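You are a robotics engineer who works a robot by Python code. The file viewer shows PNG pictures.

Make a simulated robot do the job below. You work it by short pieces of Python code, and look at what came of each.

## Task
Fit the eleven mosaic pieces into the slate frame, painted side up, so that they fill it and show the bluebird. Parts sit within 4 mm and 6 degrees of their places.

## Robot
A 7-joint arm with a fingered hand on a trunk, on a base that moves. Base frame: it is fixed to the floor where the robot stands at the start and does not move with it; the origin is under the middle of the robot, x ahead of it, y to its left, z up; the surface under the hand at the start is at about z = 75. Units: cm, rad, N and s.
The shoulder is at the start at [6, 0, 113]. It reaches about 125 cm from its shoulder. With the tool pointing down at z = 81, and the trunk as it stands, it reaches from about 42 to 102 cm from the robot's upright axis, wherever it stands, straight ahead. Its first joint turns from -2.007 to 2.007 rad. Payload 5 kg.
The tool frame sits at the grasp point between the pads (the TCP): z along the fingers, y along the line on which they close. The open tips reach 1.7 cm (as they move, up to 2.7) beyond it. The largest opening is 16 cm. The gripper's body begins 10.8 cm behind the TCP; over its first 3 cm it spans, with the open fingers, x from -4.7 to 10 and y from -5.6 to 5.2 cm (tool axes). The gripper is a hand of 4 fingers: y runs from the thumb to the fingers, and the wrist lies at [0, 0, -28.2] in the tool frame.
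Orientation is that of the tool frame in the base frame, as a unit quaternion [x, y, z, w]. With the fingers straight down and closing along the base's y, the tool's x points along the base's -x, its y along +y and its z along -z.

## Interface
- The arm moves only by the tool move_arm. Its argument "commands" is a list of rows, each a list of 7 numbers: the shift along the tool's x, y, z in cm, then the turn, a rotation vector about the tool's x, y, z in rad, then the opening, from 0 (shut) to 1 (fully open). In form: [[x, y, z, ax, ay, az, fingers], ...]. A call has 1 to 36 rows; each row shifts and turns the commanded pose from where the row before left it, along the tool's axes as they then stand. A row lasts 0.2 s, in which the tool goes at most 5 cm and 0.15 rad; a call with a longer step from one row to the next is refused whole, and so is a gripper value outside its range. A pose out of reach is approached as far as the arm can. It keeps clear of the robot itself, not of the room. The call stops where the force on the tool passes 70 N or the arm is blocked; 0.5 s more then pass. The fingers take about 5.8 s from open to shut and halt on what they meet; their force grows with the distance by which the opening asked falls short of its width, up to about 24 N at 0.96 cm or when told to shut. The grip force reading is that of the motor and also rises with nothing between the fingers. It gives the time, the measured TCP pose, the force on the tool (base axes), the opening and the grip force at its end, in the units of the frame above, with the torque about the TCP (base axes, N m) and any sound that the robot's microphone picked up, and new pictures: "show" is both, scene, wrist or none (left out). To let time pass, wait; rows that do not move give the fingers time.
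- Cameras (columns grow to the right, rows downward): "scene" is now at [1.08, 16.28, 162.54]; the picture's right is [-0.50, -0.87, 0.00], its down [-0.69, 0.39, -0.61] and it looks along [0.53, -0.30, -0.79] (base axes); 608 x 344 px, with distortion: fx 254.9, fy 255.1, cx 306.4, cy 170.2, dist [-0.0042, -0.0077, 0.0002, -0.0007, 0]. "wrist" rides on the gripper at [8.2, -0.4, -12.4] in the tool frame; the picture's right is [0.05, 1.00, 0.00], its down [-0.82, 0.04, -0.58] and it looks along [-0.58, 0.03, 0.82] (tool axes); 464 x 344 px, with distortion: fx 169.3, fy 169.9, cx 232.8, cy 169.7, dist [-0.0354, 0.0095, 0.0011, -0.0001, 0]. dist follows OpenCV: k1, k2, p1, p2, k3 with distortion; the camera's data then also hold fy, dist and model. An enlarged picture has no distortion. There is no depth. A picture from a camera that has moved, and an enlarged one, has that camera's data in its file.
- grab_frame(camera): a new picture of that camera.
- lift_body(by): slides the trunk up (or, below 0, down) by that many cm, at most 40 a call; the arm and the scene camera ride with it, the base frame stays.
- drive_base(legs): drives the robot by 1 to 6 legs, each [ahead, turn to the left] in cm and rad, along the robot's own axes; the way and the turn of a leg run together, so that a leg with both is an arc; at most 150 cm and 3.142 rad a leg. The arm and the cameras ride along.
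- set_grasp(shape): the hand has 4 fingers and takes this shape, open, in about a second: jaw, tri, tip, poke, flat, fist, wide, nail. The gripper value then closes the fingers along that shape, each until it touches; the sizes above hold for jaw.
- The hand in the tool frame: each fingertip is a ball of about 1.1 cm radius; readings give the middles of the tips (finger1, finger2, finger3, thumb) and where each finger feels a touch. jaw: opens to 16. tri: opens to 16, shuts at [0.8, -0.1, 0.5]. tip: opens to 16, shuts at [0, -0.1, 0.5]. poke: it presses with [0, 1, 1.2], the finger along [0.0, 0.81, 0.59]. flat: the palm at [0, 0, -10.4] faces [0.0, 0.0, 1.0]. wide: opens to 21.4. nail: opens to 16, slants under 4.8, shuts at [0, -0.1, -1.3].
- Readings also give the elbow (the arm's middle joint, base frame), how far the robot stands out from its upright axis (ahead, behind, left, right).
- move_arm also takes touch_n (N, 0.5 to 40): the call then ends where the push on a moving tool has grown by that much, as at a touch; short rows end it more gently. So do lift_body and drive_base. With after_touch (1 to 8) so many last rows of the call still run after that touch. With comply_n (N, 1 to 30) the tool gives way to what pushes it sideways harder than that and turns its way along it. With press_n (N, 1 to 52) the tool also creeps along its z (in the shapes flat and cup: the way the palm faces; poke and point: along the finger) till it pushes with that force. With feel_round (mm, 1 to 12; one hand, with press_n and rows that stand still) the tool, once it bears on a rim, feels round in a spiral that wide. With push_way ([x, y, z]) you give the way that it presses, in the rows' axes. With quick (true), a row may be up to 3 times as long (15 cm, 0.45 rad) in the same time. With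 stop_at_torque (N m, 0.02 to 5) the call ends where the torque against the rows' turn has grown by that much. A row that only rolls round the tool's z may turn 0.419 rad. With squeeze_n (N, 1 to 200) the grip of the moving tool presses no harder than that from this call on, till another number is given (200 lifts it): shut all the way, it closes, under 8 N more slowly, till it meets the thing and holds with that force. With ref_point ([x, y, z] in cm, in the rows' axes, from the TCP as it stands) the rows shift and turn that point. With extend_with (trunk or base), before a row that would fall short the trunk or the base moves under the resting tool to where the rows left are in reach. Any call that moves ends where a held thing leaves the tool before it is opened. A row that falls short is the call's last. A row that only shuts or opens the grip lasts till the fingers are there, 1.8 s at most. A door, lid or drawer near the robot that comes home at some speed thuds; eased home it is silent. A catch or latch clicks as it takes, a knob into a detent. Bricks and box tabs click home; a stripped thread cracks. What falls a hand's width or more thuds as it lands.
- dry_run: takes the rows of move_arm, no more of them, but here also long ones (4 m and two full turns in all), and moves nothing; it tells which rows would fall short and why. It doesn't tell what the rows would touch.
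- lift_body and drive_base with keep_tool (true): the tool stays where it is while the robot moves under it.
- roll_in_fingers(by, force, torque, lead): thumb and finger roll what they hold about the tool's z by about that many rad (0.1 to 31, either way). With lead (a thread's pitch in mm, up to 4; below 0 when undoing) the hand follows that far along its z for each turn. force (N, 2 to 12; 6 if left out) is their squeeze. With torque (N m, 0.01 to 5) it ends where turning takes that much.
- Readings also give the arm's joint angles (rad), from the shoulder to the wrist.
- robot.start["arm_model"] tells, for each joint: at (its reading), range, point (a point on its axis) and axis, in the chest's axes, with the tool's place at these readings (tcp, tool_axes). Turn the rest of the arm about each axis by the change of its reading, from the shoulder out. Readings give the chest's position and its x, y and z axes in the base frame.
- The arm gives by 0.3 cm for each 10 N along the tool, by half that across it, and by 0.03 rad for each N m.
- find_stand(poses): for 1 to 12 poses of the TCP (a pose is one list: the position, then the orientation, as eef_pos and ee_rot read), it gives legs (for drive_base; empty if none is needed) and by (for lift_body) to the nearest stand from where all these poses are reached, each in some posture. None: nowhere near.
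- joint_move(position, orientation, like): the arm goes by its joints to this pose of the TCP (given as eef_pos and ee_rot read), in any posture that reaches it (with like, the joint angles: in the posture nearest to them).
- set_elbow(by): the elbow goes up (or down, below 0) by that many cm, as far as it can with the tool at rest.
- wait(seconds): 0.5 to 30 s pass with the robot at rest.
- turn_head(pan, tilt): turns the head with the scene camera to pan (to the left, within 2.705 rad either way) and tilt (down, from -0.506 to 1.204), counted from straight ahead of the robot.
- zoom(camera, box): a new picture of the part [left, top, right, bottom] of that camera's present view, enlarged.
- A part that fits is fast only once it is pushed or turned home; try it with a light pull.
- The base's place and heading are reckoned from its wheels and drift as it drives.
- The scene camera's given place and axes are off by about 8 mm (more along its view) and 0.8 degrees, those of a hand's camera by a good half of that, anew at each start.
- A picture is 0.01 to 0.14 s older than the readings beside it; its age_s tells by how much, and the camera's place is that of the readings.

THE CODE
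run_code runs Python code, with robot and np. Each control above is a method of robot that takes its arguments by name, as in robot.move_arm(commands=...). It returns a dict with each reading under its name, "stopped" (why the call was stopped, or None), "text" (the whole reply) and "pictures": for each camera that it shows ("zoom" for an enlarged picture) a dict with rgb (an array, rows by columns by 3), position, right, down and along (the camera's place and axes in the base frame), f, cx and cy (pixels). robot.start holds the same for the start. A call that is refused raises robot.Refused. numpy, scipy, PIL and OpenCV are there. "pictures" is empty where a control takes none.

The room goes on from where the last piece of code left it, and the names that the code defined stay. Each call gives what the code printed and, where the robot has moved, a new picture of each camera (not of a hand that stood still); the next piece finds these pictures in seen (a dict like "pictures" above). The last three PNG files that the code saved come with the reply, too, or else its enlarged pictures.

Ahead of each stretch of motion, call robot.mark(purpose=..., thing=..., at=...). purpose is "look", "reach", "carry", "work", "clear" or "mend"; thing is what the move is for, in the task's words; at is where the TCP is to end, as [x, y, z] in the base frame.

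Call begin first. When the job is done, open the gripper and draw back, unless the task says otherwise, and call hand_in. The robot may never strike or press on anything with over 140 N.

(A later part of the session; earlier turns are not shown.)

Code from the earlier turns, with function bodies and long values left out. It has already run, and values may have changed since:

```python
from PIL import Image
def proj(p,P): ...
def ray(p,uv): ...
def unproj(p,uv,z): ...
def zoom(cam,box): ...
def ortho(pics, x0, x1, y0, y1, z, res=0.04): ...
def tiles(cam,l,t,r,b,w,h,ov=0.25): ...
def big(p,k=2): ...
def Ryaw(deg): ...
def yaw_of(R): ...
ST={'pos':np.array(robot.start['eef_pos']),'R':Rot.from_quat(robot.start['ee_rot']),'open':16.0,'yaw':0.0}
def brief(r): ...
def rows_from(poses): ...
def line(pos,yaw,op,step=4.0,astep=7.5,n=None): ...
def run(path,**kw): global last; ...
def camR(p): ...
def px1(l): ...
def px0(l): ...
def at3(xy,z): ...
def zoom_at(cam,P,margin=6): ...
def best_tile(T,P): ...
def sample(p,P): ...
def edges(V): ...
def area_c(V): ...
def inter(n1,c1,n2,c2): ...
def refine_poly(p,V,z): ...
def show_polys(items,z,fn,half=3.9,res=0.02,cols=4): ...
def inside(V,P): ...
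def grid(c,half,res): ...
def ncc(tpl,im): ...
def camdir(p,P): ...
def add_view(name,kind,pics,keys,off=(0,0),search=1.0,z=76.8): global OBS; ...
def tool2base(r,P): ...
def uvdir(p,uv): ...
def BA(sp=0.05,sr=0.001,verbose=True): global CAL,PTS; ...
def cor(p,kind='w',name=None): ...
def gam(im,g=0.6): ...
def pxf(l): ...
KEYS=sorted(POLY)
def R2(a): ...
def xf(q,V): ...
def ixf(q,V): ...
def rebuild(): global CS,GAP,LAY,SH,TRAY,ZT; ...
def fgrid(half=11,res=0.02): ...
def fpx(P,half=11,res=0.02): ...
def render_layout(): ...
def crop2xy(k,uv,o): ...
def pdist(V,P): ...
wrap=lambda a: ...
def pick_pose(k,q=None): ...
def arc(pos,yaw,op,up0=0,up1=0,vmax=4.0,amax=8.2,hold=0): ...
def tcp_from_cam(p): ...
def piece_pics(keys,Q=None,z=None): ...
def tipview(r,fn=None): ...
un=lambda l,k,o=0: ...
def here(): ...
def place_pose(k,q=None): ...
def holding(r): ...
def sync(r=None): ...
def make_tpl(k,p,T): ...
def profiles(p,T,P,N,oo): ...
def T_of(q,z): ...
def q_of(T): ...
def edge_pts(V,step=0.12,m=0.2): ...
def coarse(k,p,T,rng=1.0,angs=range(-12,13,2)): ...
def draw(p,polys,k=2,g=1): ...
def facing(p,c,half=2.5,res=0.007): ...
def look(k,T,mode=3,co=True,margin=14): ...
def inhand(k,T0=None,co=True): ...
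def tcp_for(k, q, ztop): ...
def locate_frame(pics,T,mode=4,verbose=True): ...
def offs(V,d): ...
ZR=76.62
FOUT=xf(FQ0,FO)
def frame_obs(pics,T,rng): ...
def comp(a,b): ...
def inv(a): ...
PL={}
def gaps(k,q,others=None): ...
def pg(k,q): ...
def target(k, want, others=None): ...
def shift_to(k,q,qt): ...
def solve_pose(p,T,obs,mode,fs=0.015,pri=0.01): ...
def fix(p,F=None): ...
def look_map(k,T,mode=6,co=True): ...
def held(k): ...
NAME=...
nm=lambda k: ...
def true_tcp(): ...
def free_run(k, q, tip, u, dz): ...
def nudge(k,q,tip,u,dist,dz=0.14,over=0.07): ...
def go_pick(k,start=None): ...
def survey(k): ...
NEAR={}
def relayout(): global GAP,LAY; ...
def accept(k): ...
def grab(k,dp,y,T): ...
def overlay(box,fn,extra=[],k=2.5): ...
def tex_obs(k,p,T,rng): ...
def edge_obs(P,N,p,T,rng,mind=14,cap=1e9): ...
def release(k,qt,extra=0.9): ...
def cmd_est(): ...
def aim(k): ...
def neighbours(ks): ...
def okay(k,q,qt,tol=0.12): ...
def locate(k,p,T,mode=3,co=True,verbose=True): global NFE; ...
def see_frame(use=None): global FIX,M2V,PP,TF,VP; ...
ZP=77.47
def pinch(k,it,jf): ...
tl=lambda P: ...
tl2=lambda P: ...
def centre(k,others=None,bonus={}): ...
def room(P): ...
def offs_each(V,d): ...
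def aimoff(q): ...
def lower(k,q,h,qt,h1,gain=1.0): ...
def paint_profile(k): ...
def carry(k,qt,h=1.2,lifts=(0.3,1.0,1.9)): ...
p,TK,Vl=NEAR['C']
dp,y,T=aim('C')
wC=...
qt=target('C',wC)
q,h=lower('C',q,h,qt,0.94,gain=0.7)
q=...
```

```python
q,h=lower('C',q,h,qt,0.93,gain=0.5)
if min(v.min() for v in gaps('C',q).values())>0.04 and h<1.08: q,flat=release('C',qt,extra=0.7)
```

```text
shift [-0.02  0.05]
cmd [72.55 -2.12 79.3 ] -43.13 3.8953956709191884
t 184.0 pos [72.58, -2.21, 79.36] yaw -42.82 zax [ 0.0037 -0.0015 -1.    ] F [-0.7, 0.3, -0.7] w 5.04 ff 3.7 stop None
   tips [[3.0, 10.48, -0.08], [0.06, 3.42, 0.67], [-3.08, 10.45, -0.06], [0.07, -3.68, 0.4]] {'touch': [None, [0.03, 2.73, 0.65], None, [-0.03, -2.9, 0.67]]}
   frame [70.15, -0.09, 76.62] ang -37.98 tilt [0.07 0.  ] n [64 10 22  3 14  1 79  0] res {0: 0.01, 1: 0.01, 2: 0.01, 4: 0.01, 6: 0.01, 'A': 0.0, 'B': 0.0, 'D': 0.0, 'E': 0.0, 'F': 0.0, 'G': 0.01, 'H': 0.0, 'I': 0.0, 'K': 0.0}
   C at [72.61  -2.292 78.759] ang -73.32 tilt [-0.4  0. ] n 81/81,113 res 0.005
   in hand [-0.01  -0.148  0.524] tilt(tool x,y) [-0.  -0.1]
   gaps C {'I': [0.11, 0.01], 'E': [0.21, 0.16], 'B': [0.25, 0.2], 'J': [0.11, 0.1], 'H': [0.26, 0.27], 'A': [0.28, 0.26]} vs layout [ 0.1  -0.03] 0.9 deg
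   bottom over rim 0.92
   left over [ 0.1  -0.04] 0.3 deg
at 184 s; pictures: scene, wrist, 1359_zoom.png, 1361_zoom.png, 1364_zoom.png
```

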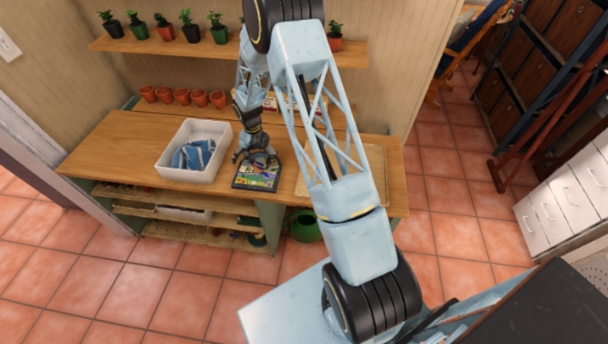

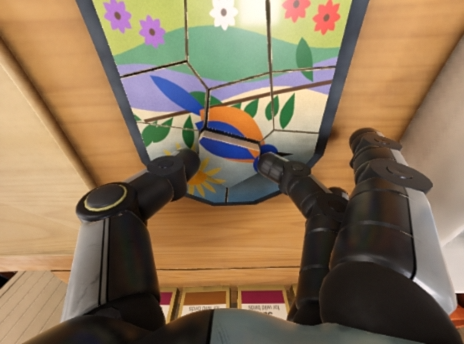

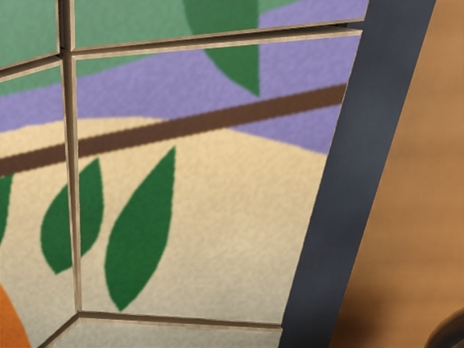

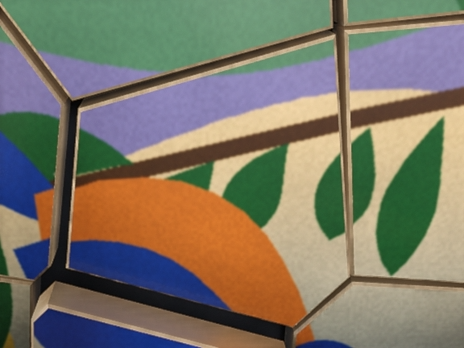

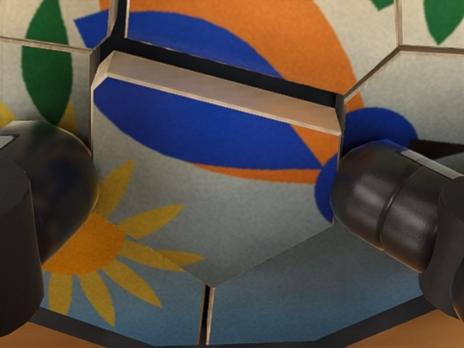

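```python
qt2=qt-[0,0,np.radians(0.3)]
q,h=lower('C',q,h,qt2,0.92,gain=0.65)
if min(v.min() for v in gaps('C',q).values())>0.025 and h<1.08: q,flat=release('C',qt,extra=0.7)
```

```text
shift [-0.04  0.06]
cmd [72.51 -2.06 79.3 ] -43.71 3.8953956709191884
t 184.5 pos [72.59, -2.22, 79.36] yaw -43.43 zax [ 0.0037 -0.0015 -1.    ] F [0.3, -0.4, 1.1] w 5.04 ff 3.8 stop None
   tips [[3.0, 10.48, -0.08], [0.06, 3.42, 0.67], [-3.08, 10.45, -0.06], [0.07, -3.68, 0.4]] {'touch': [None, [0.0, 2.76, 0.75], None, [0.02, -2.81, 0.83]]}
   frame [69.99, -0.17, 76.75] ang -37.88 tilt [ 0.15 -0.03] n [63 11 22 14 16  0 79  0] res {0: 0.01, 1: 0.01, 2: 0.01, 3: 0.02, 4: 0.01, 6: 0.01, 'A': 0.0, 'B': 0.0, 'D': 0.01, 'E': 0.0, 'F': 0.0, 'G': 0.01, 'H': 0.0, 'I': 0.0, 'K': 0.0}
   C at [72.46  -2.383 78.887] ang -73.72 tilt [-0.3  0. ] n 81/81,113 res 0.005
   in hand [-0.01  -0.148  0.524] tilt(tool x,y) [-0.  -0.1]
   gaps C {'I': [0.08, 0.02], 'E': [0.2, 0.18], 'B': [0.24, 0.21], 'J': [0.09, 0.11], 'H': [0.25, 0.3], 'A': [0.29, 0.27]} vs layout [ 0.11 -0.03] 0.4 deg
   bottom over rim 0.92
   left over [ 0.11 -0.04] 0.1 deg
at 185 s; pictures: scene, wrist, 1392_zoom.png, 1394_zoom.png, 1397_zoom.png
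```

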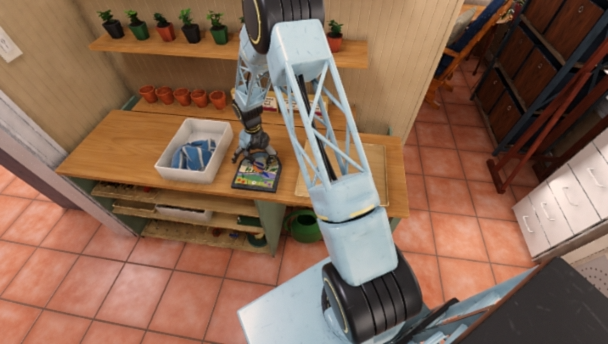

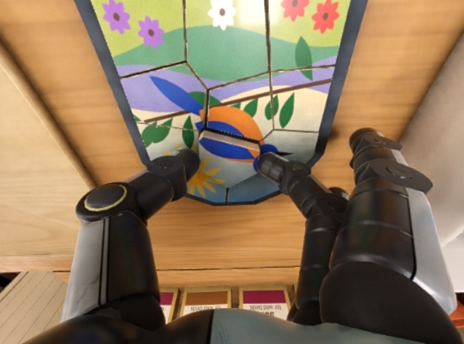

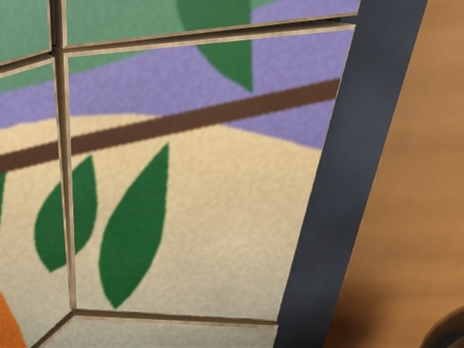

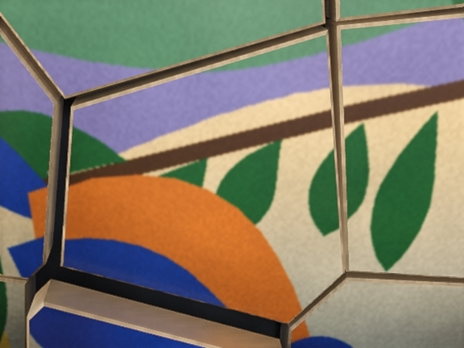

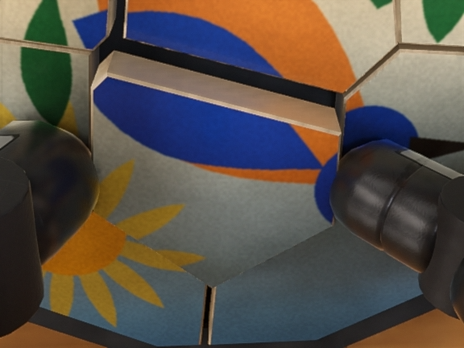

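```python
q,flat=release('C',qt,extra=0.7)
```

```text
cmd [72.51 -2.06 79.3 ] -43.71 5.895395670919188
t 185.9 pos [72.59, -2.21, 79.36] yaw -43.54 zax [ 0.0037 -0.0015 -1.    ] F [-0.4, 0.4, 1.4] w 5.92 ff 0.1 stop None
   tips [[3.0, 10.48, -0.08], [0.06, 4.0, 0.6], [-3.08, 10.45, -0.06], [-0.04, -4.14, 0.34]] {'touch': [None, [0.52, 4.01, 1.83], None, None]}
   frame [69.99, -0.18, 76.75] ang -37.88 tilt [ 0.13 -0.02] n [62  9 25 12 10  1 79  0] res {0: 0.01, 1: 0.01, 2: 0.01, 3: 0.02, 4: 0.01, 6: 0.01, 'A': 0.0, 'B': 0.0, 'D': 0.01, 'E': 0.0, 'F': 0.0, 'G': 0.01, 'H': 0.0, 'I': 0.0, 'K': 0.0}
   C at [72.72  -2.119 77.458] ang -75.05 tilt [-0.3 -0.1] n 81/81,122 res 0.005
   gaps C {'I': [0.12, 0.14], 'E': [0.26, 0.31], 'B': [0.12, 0.14], 'J': [0.02, 0.12], 'H': [0.14, 0.3], 'A': [0.33, 0.33]} vs layout [0.09 0.06] -0.9 deg
   flat True
at 186 s; pictures: scene, wrist, a.png
```

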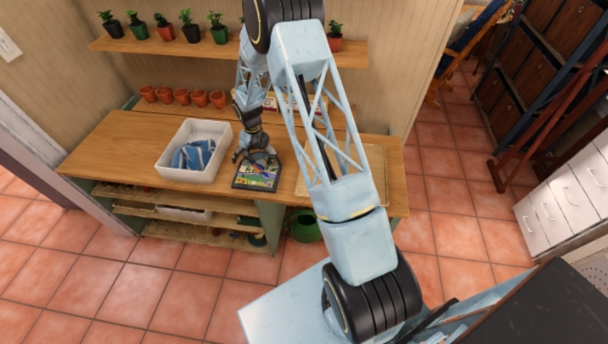

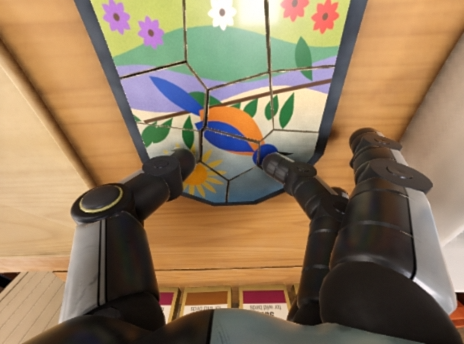

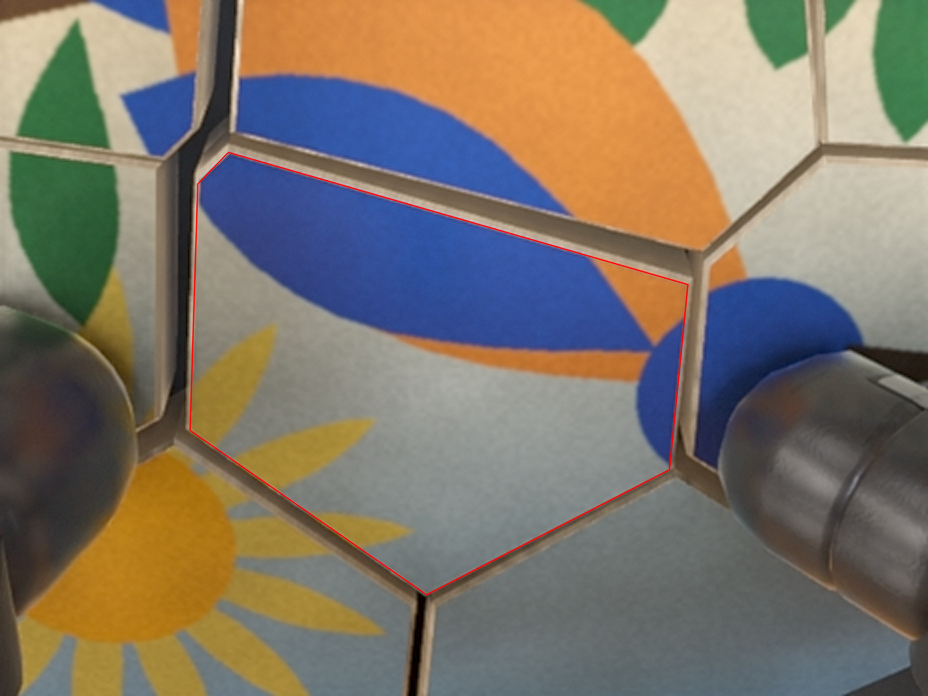

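```python
robot.mark(purpose='clear',thing='slate frame with the mosaic',at=[63,2,98])
sv=dict(ST);p0=ST['pos'].copy();pre=[(p0+[0,0,z],ST['yaw'],ST['open']) for z in (0.5,1.6)];ST['pos']=pre[-1][0]
path=pre+arc([63,2,98],-40,16,up0=6,vmax=2.2);ST.update(sv)
r=run(path+[path[-1]])
see_frame()
for k in KEYS:
    T,p=look_map(k,T_of(PL[k],ZP),6,co=False);T=locate(k,p,T_of(PL[k],ZP),3,co=False,verbose=False);q=q_of(T)
    print('      ->',NAME[k],'off %.1f mm, %.1f deg'%(10*np.linalg.norm(q[:2]-LAY[k][:2]),wrap(np.degrees(q[2]-LAY[k][2]))))
p=fix(cor(zoom_at('wrist',at3(FOUT,ZR),margin=8)))
Image.fromarray(np.nan_to_num(sample(p,at3(fgrid(12,0.025),ZP))).clip(0,255).astype(np.uint8)).save('a.png')
Image.fromarray(big(zoom('scene',[140,75,360,200]))).save('b.png')
```

```text
cmd [63.  2. 98.] -40.0 16
t 189.1 pos [62.89, 2.09, 97.87] yaw -39.73 zax [ 0.0051  0.0024 -1.    ] F [-0.2, 0.9, 0.6] w 15.96 ff 0.1 stop None
   tips [[2.99, 12.49, -1.47], [-0.01, 9.0, 0.66], [-3.03, 12.33, -1.28], [-0.01, -9.25, 0.35]] {}
   frame [69.98, -0.07, 76.68] ang -37.85 tilt [ 0.13 -0.08] n [ 87  31  30  31  30  30  87 121] res {0: 0.01, 1: 0.01, 2: 0.0, 3: 0.02, 4: 0.01, 5: 0.0, 6: 0.0, 7: 0.0, 'A': 0.0, 'B': 0.02, 'C': 0.01, 'D': 0.0, 'E': 0.01, 'F': 0.01, 'G': 0.02, 'H': 0.0, 'I': 0.02, 'K': 0.0}
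   A at [65.81  -2.448 77.513] ang 70.54 tilt [0.1 0.2] n 142/142,133 res 0.003
      -> tail off 0.9 mm, 0.1 deg
   B at [76.197  2.14  77.556] ang -154.45 tilt [0. 0.] n 49/49,132 res 0.015
      -> head off 1.3 mm, -0.0 deg
   C at [72.709 -2.111 77.512] ang -75.16 tilt [-0.4  0.1] n 81/81,123 res 0.005
      -> wing off 1.2 mm, -1.1 deg
   D at [65.979  3.575 77.61 ] ang 147.68 tilt [ 0.2 -0.5] n 65/65,145 res 0.005
      -> white flower off 0.6 mm, 0.4 deg
   E at [68.684 -5.797 77.441] ang 135.58 tilt [-0.6  0.2] n 130/130,136 res 0.006
      -> leaves and sun off 1.3 mm, 0.2 deg
   F at [62.191 -0.311 77.429] ang 142.41 tilt [-0.3  0.6] n 112/112,139 res 0.005
      -> purple flowers off 1.0 mm, -0.1 deg
   G at [68.879  7.897 77.507] ang 110.89 tilt [0.1 0.2] n 118/118,136 res 0.004
      -> red flowers off 0.7 mm, 0.3 deg
   H at [70.294  1.464 77.559] ang 166.30 tilt [ 0.5 -0.3] n 134/134,131 res 0.005
      -> belly off 0.9 mm, 0.8 deg
   I at [73.609 -6.643 77.404] ang 65.20 tilt [-0.1 -0. ] n 123/123,129 res 0.005
      -> sun off 0.7 mm, -0.2 deg
   J at [77.114 -2.627 77.776] ang 45.35 tilt [0.8 0.7] n 0/0,136 res 0.006
      -> sky off 0.9 mm, 0.3 deg
   K at [72.729  5.392 77.448] ang 20.08 tilt [-0.  -0.1] n 101/107,132 res 0.005
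      -> branch off 0.9 mm, -0.7 deg
at 189 s; pictures: scene, wrist, a.png, b.png
```

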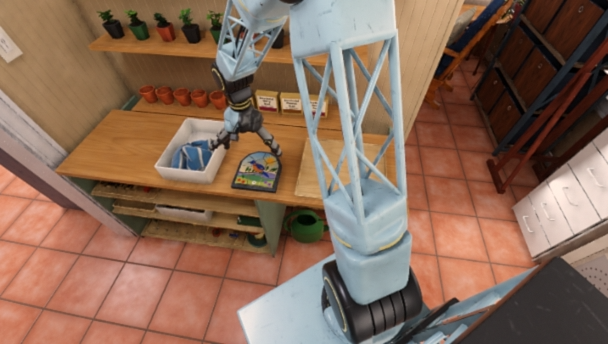

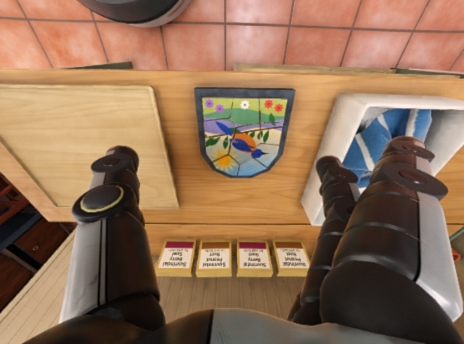

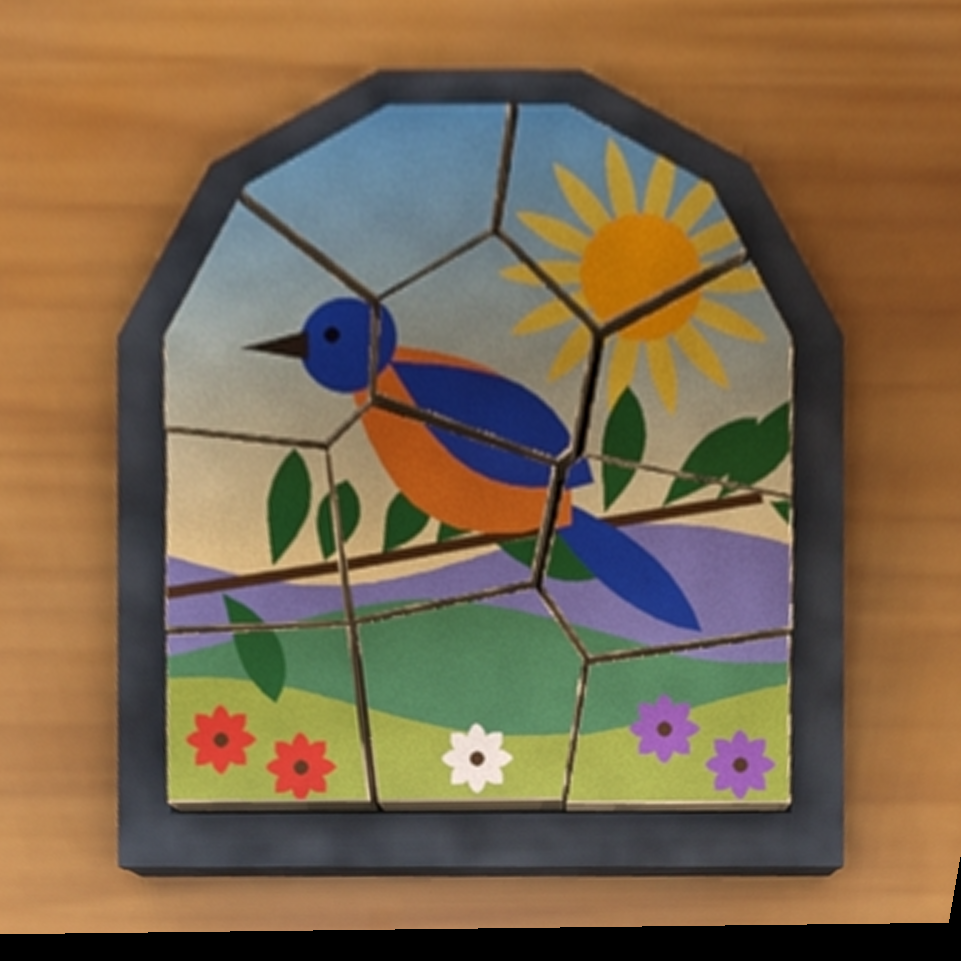

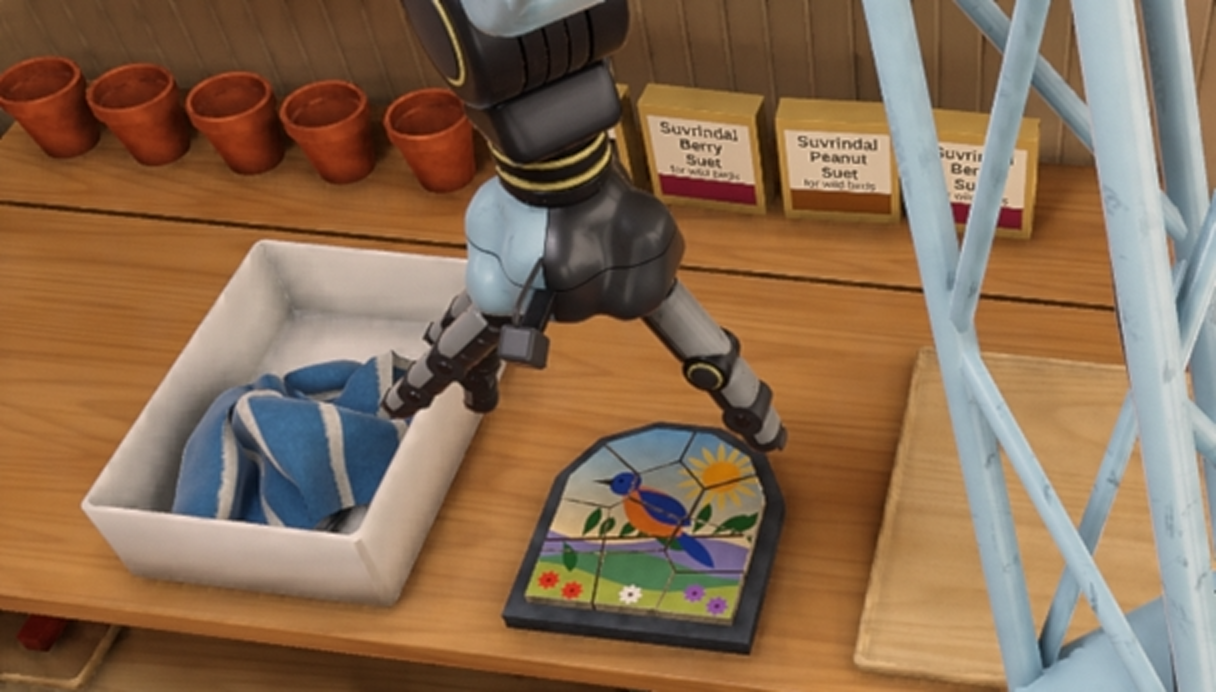

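Request:
hand_in()

```text
Handed in.
```

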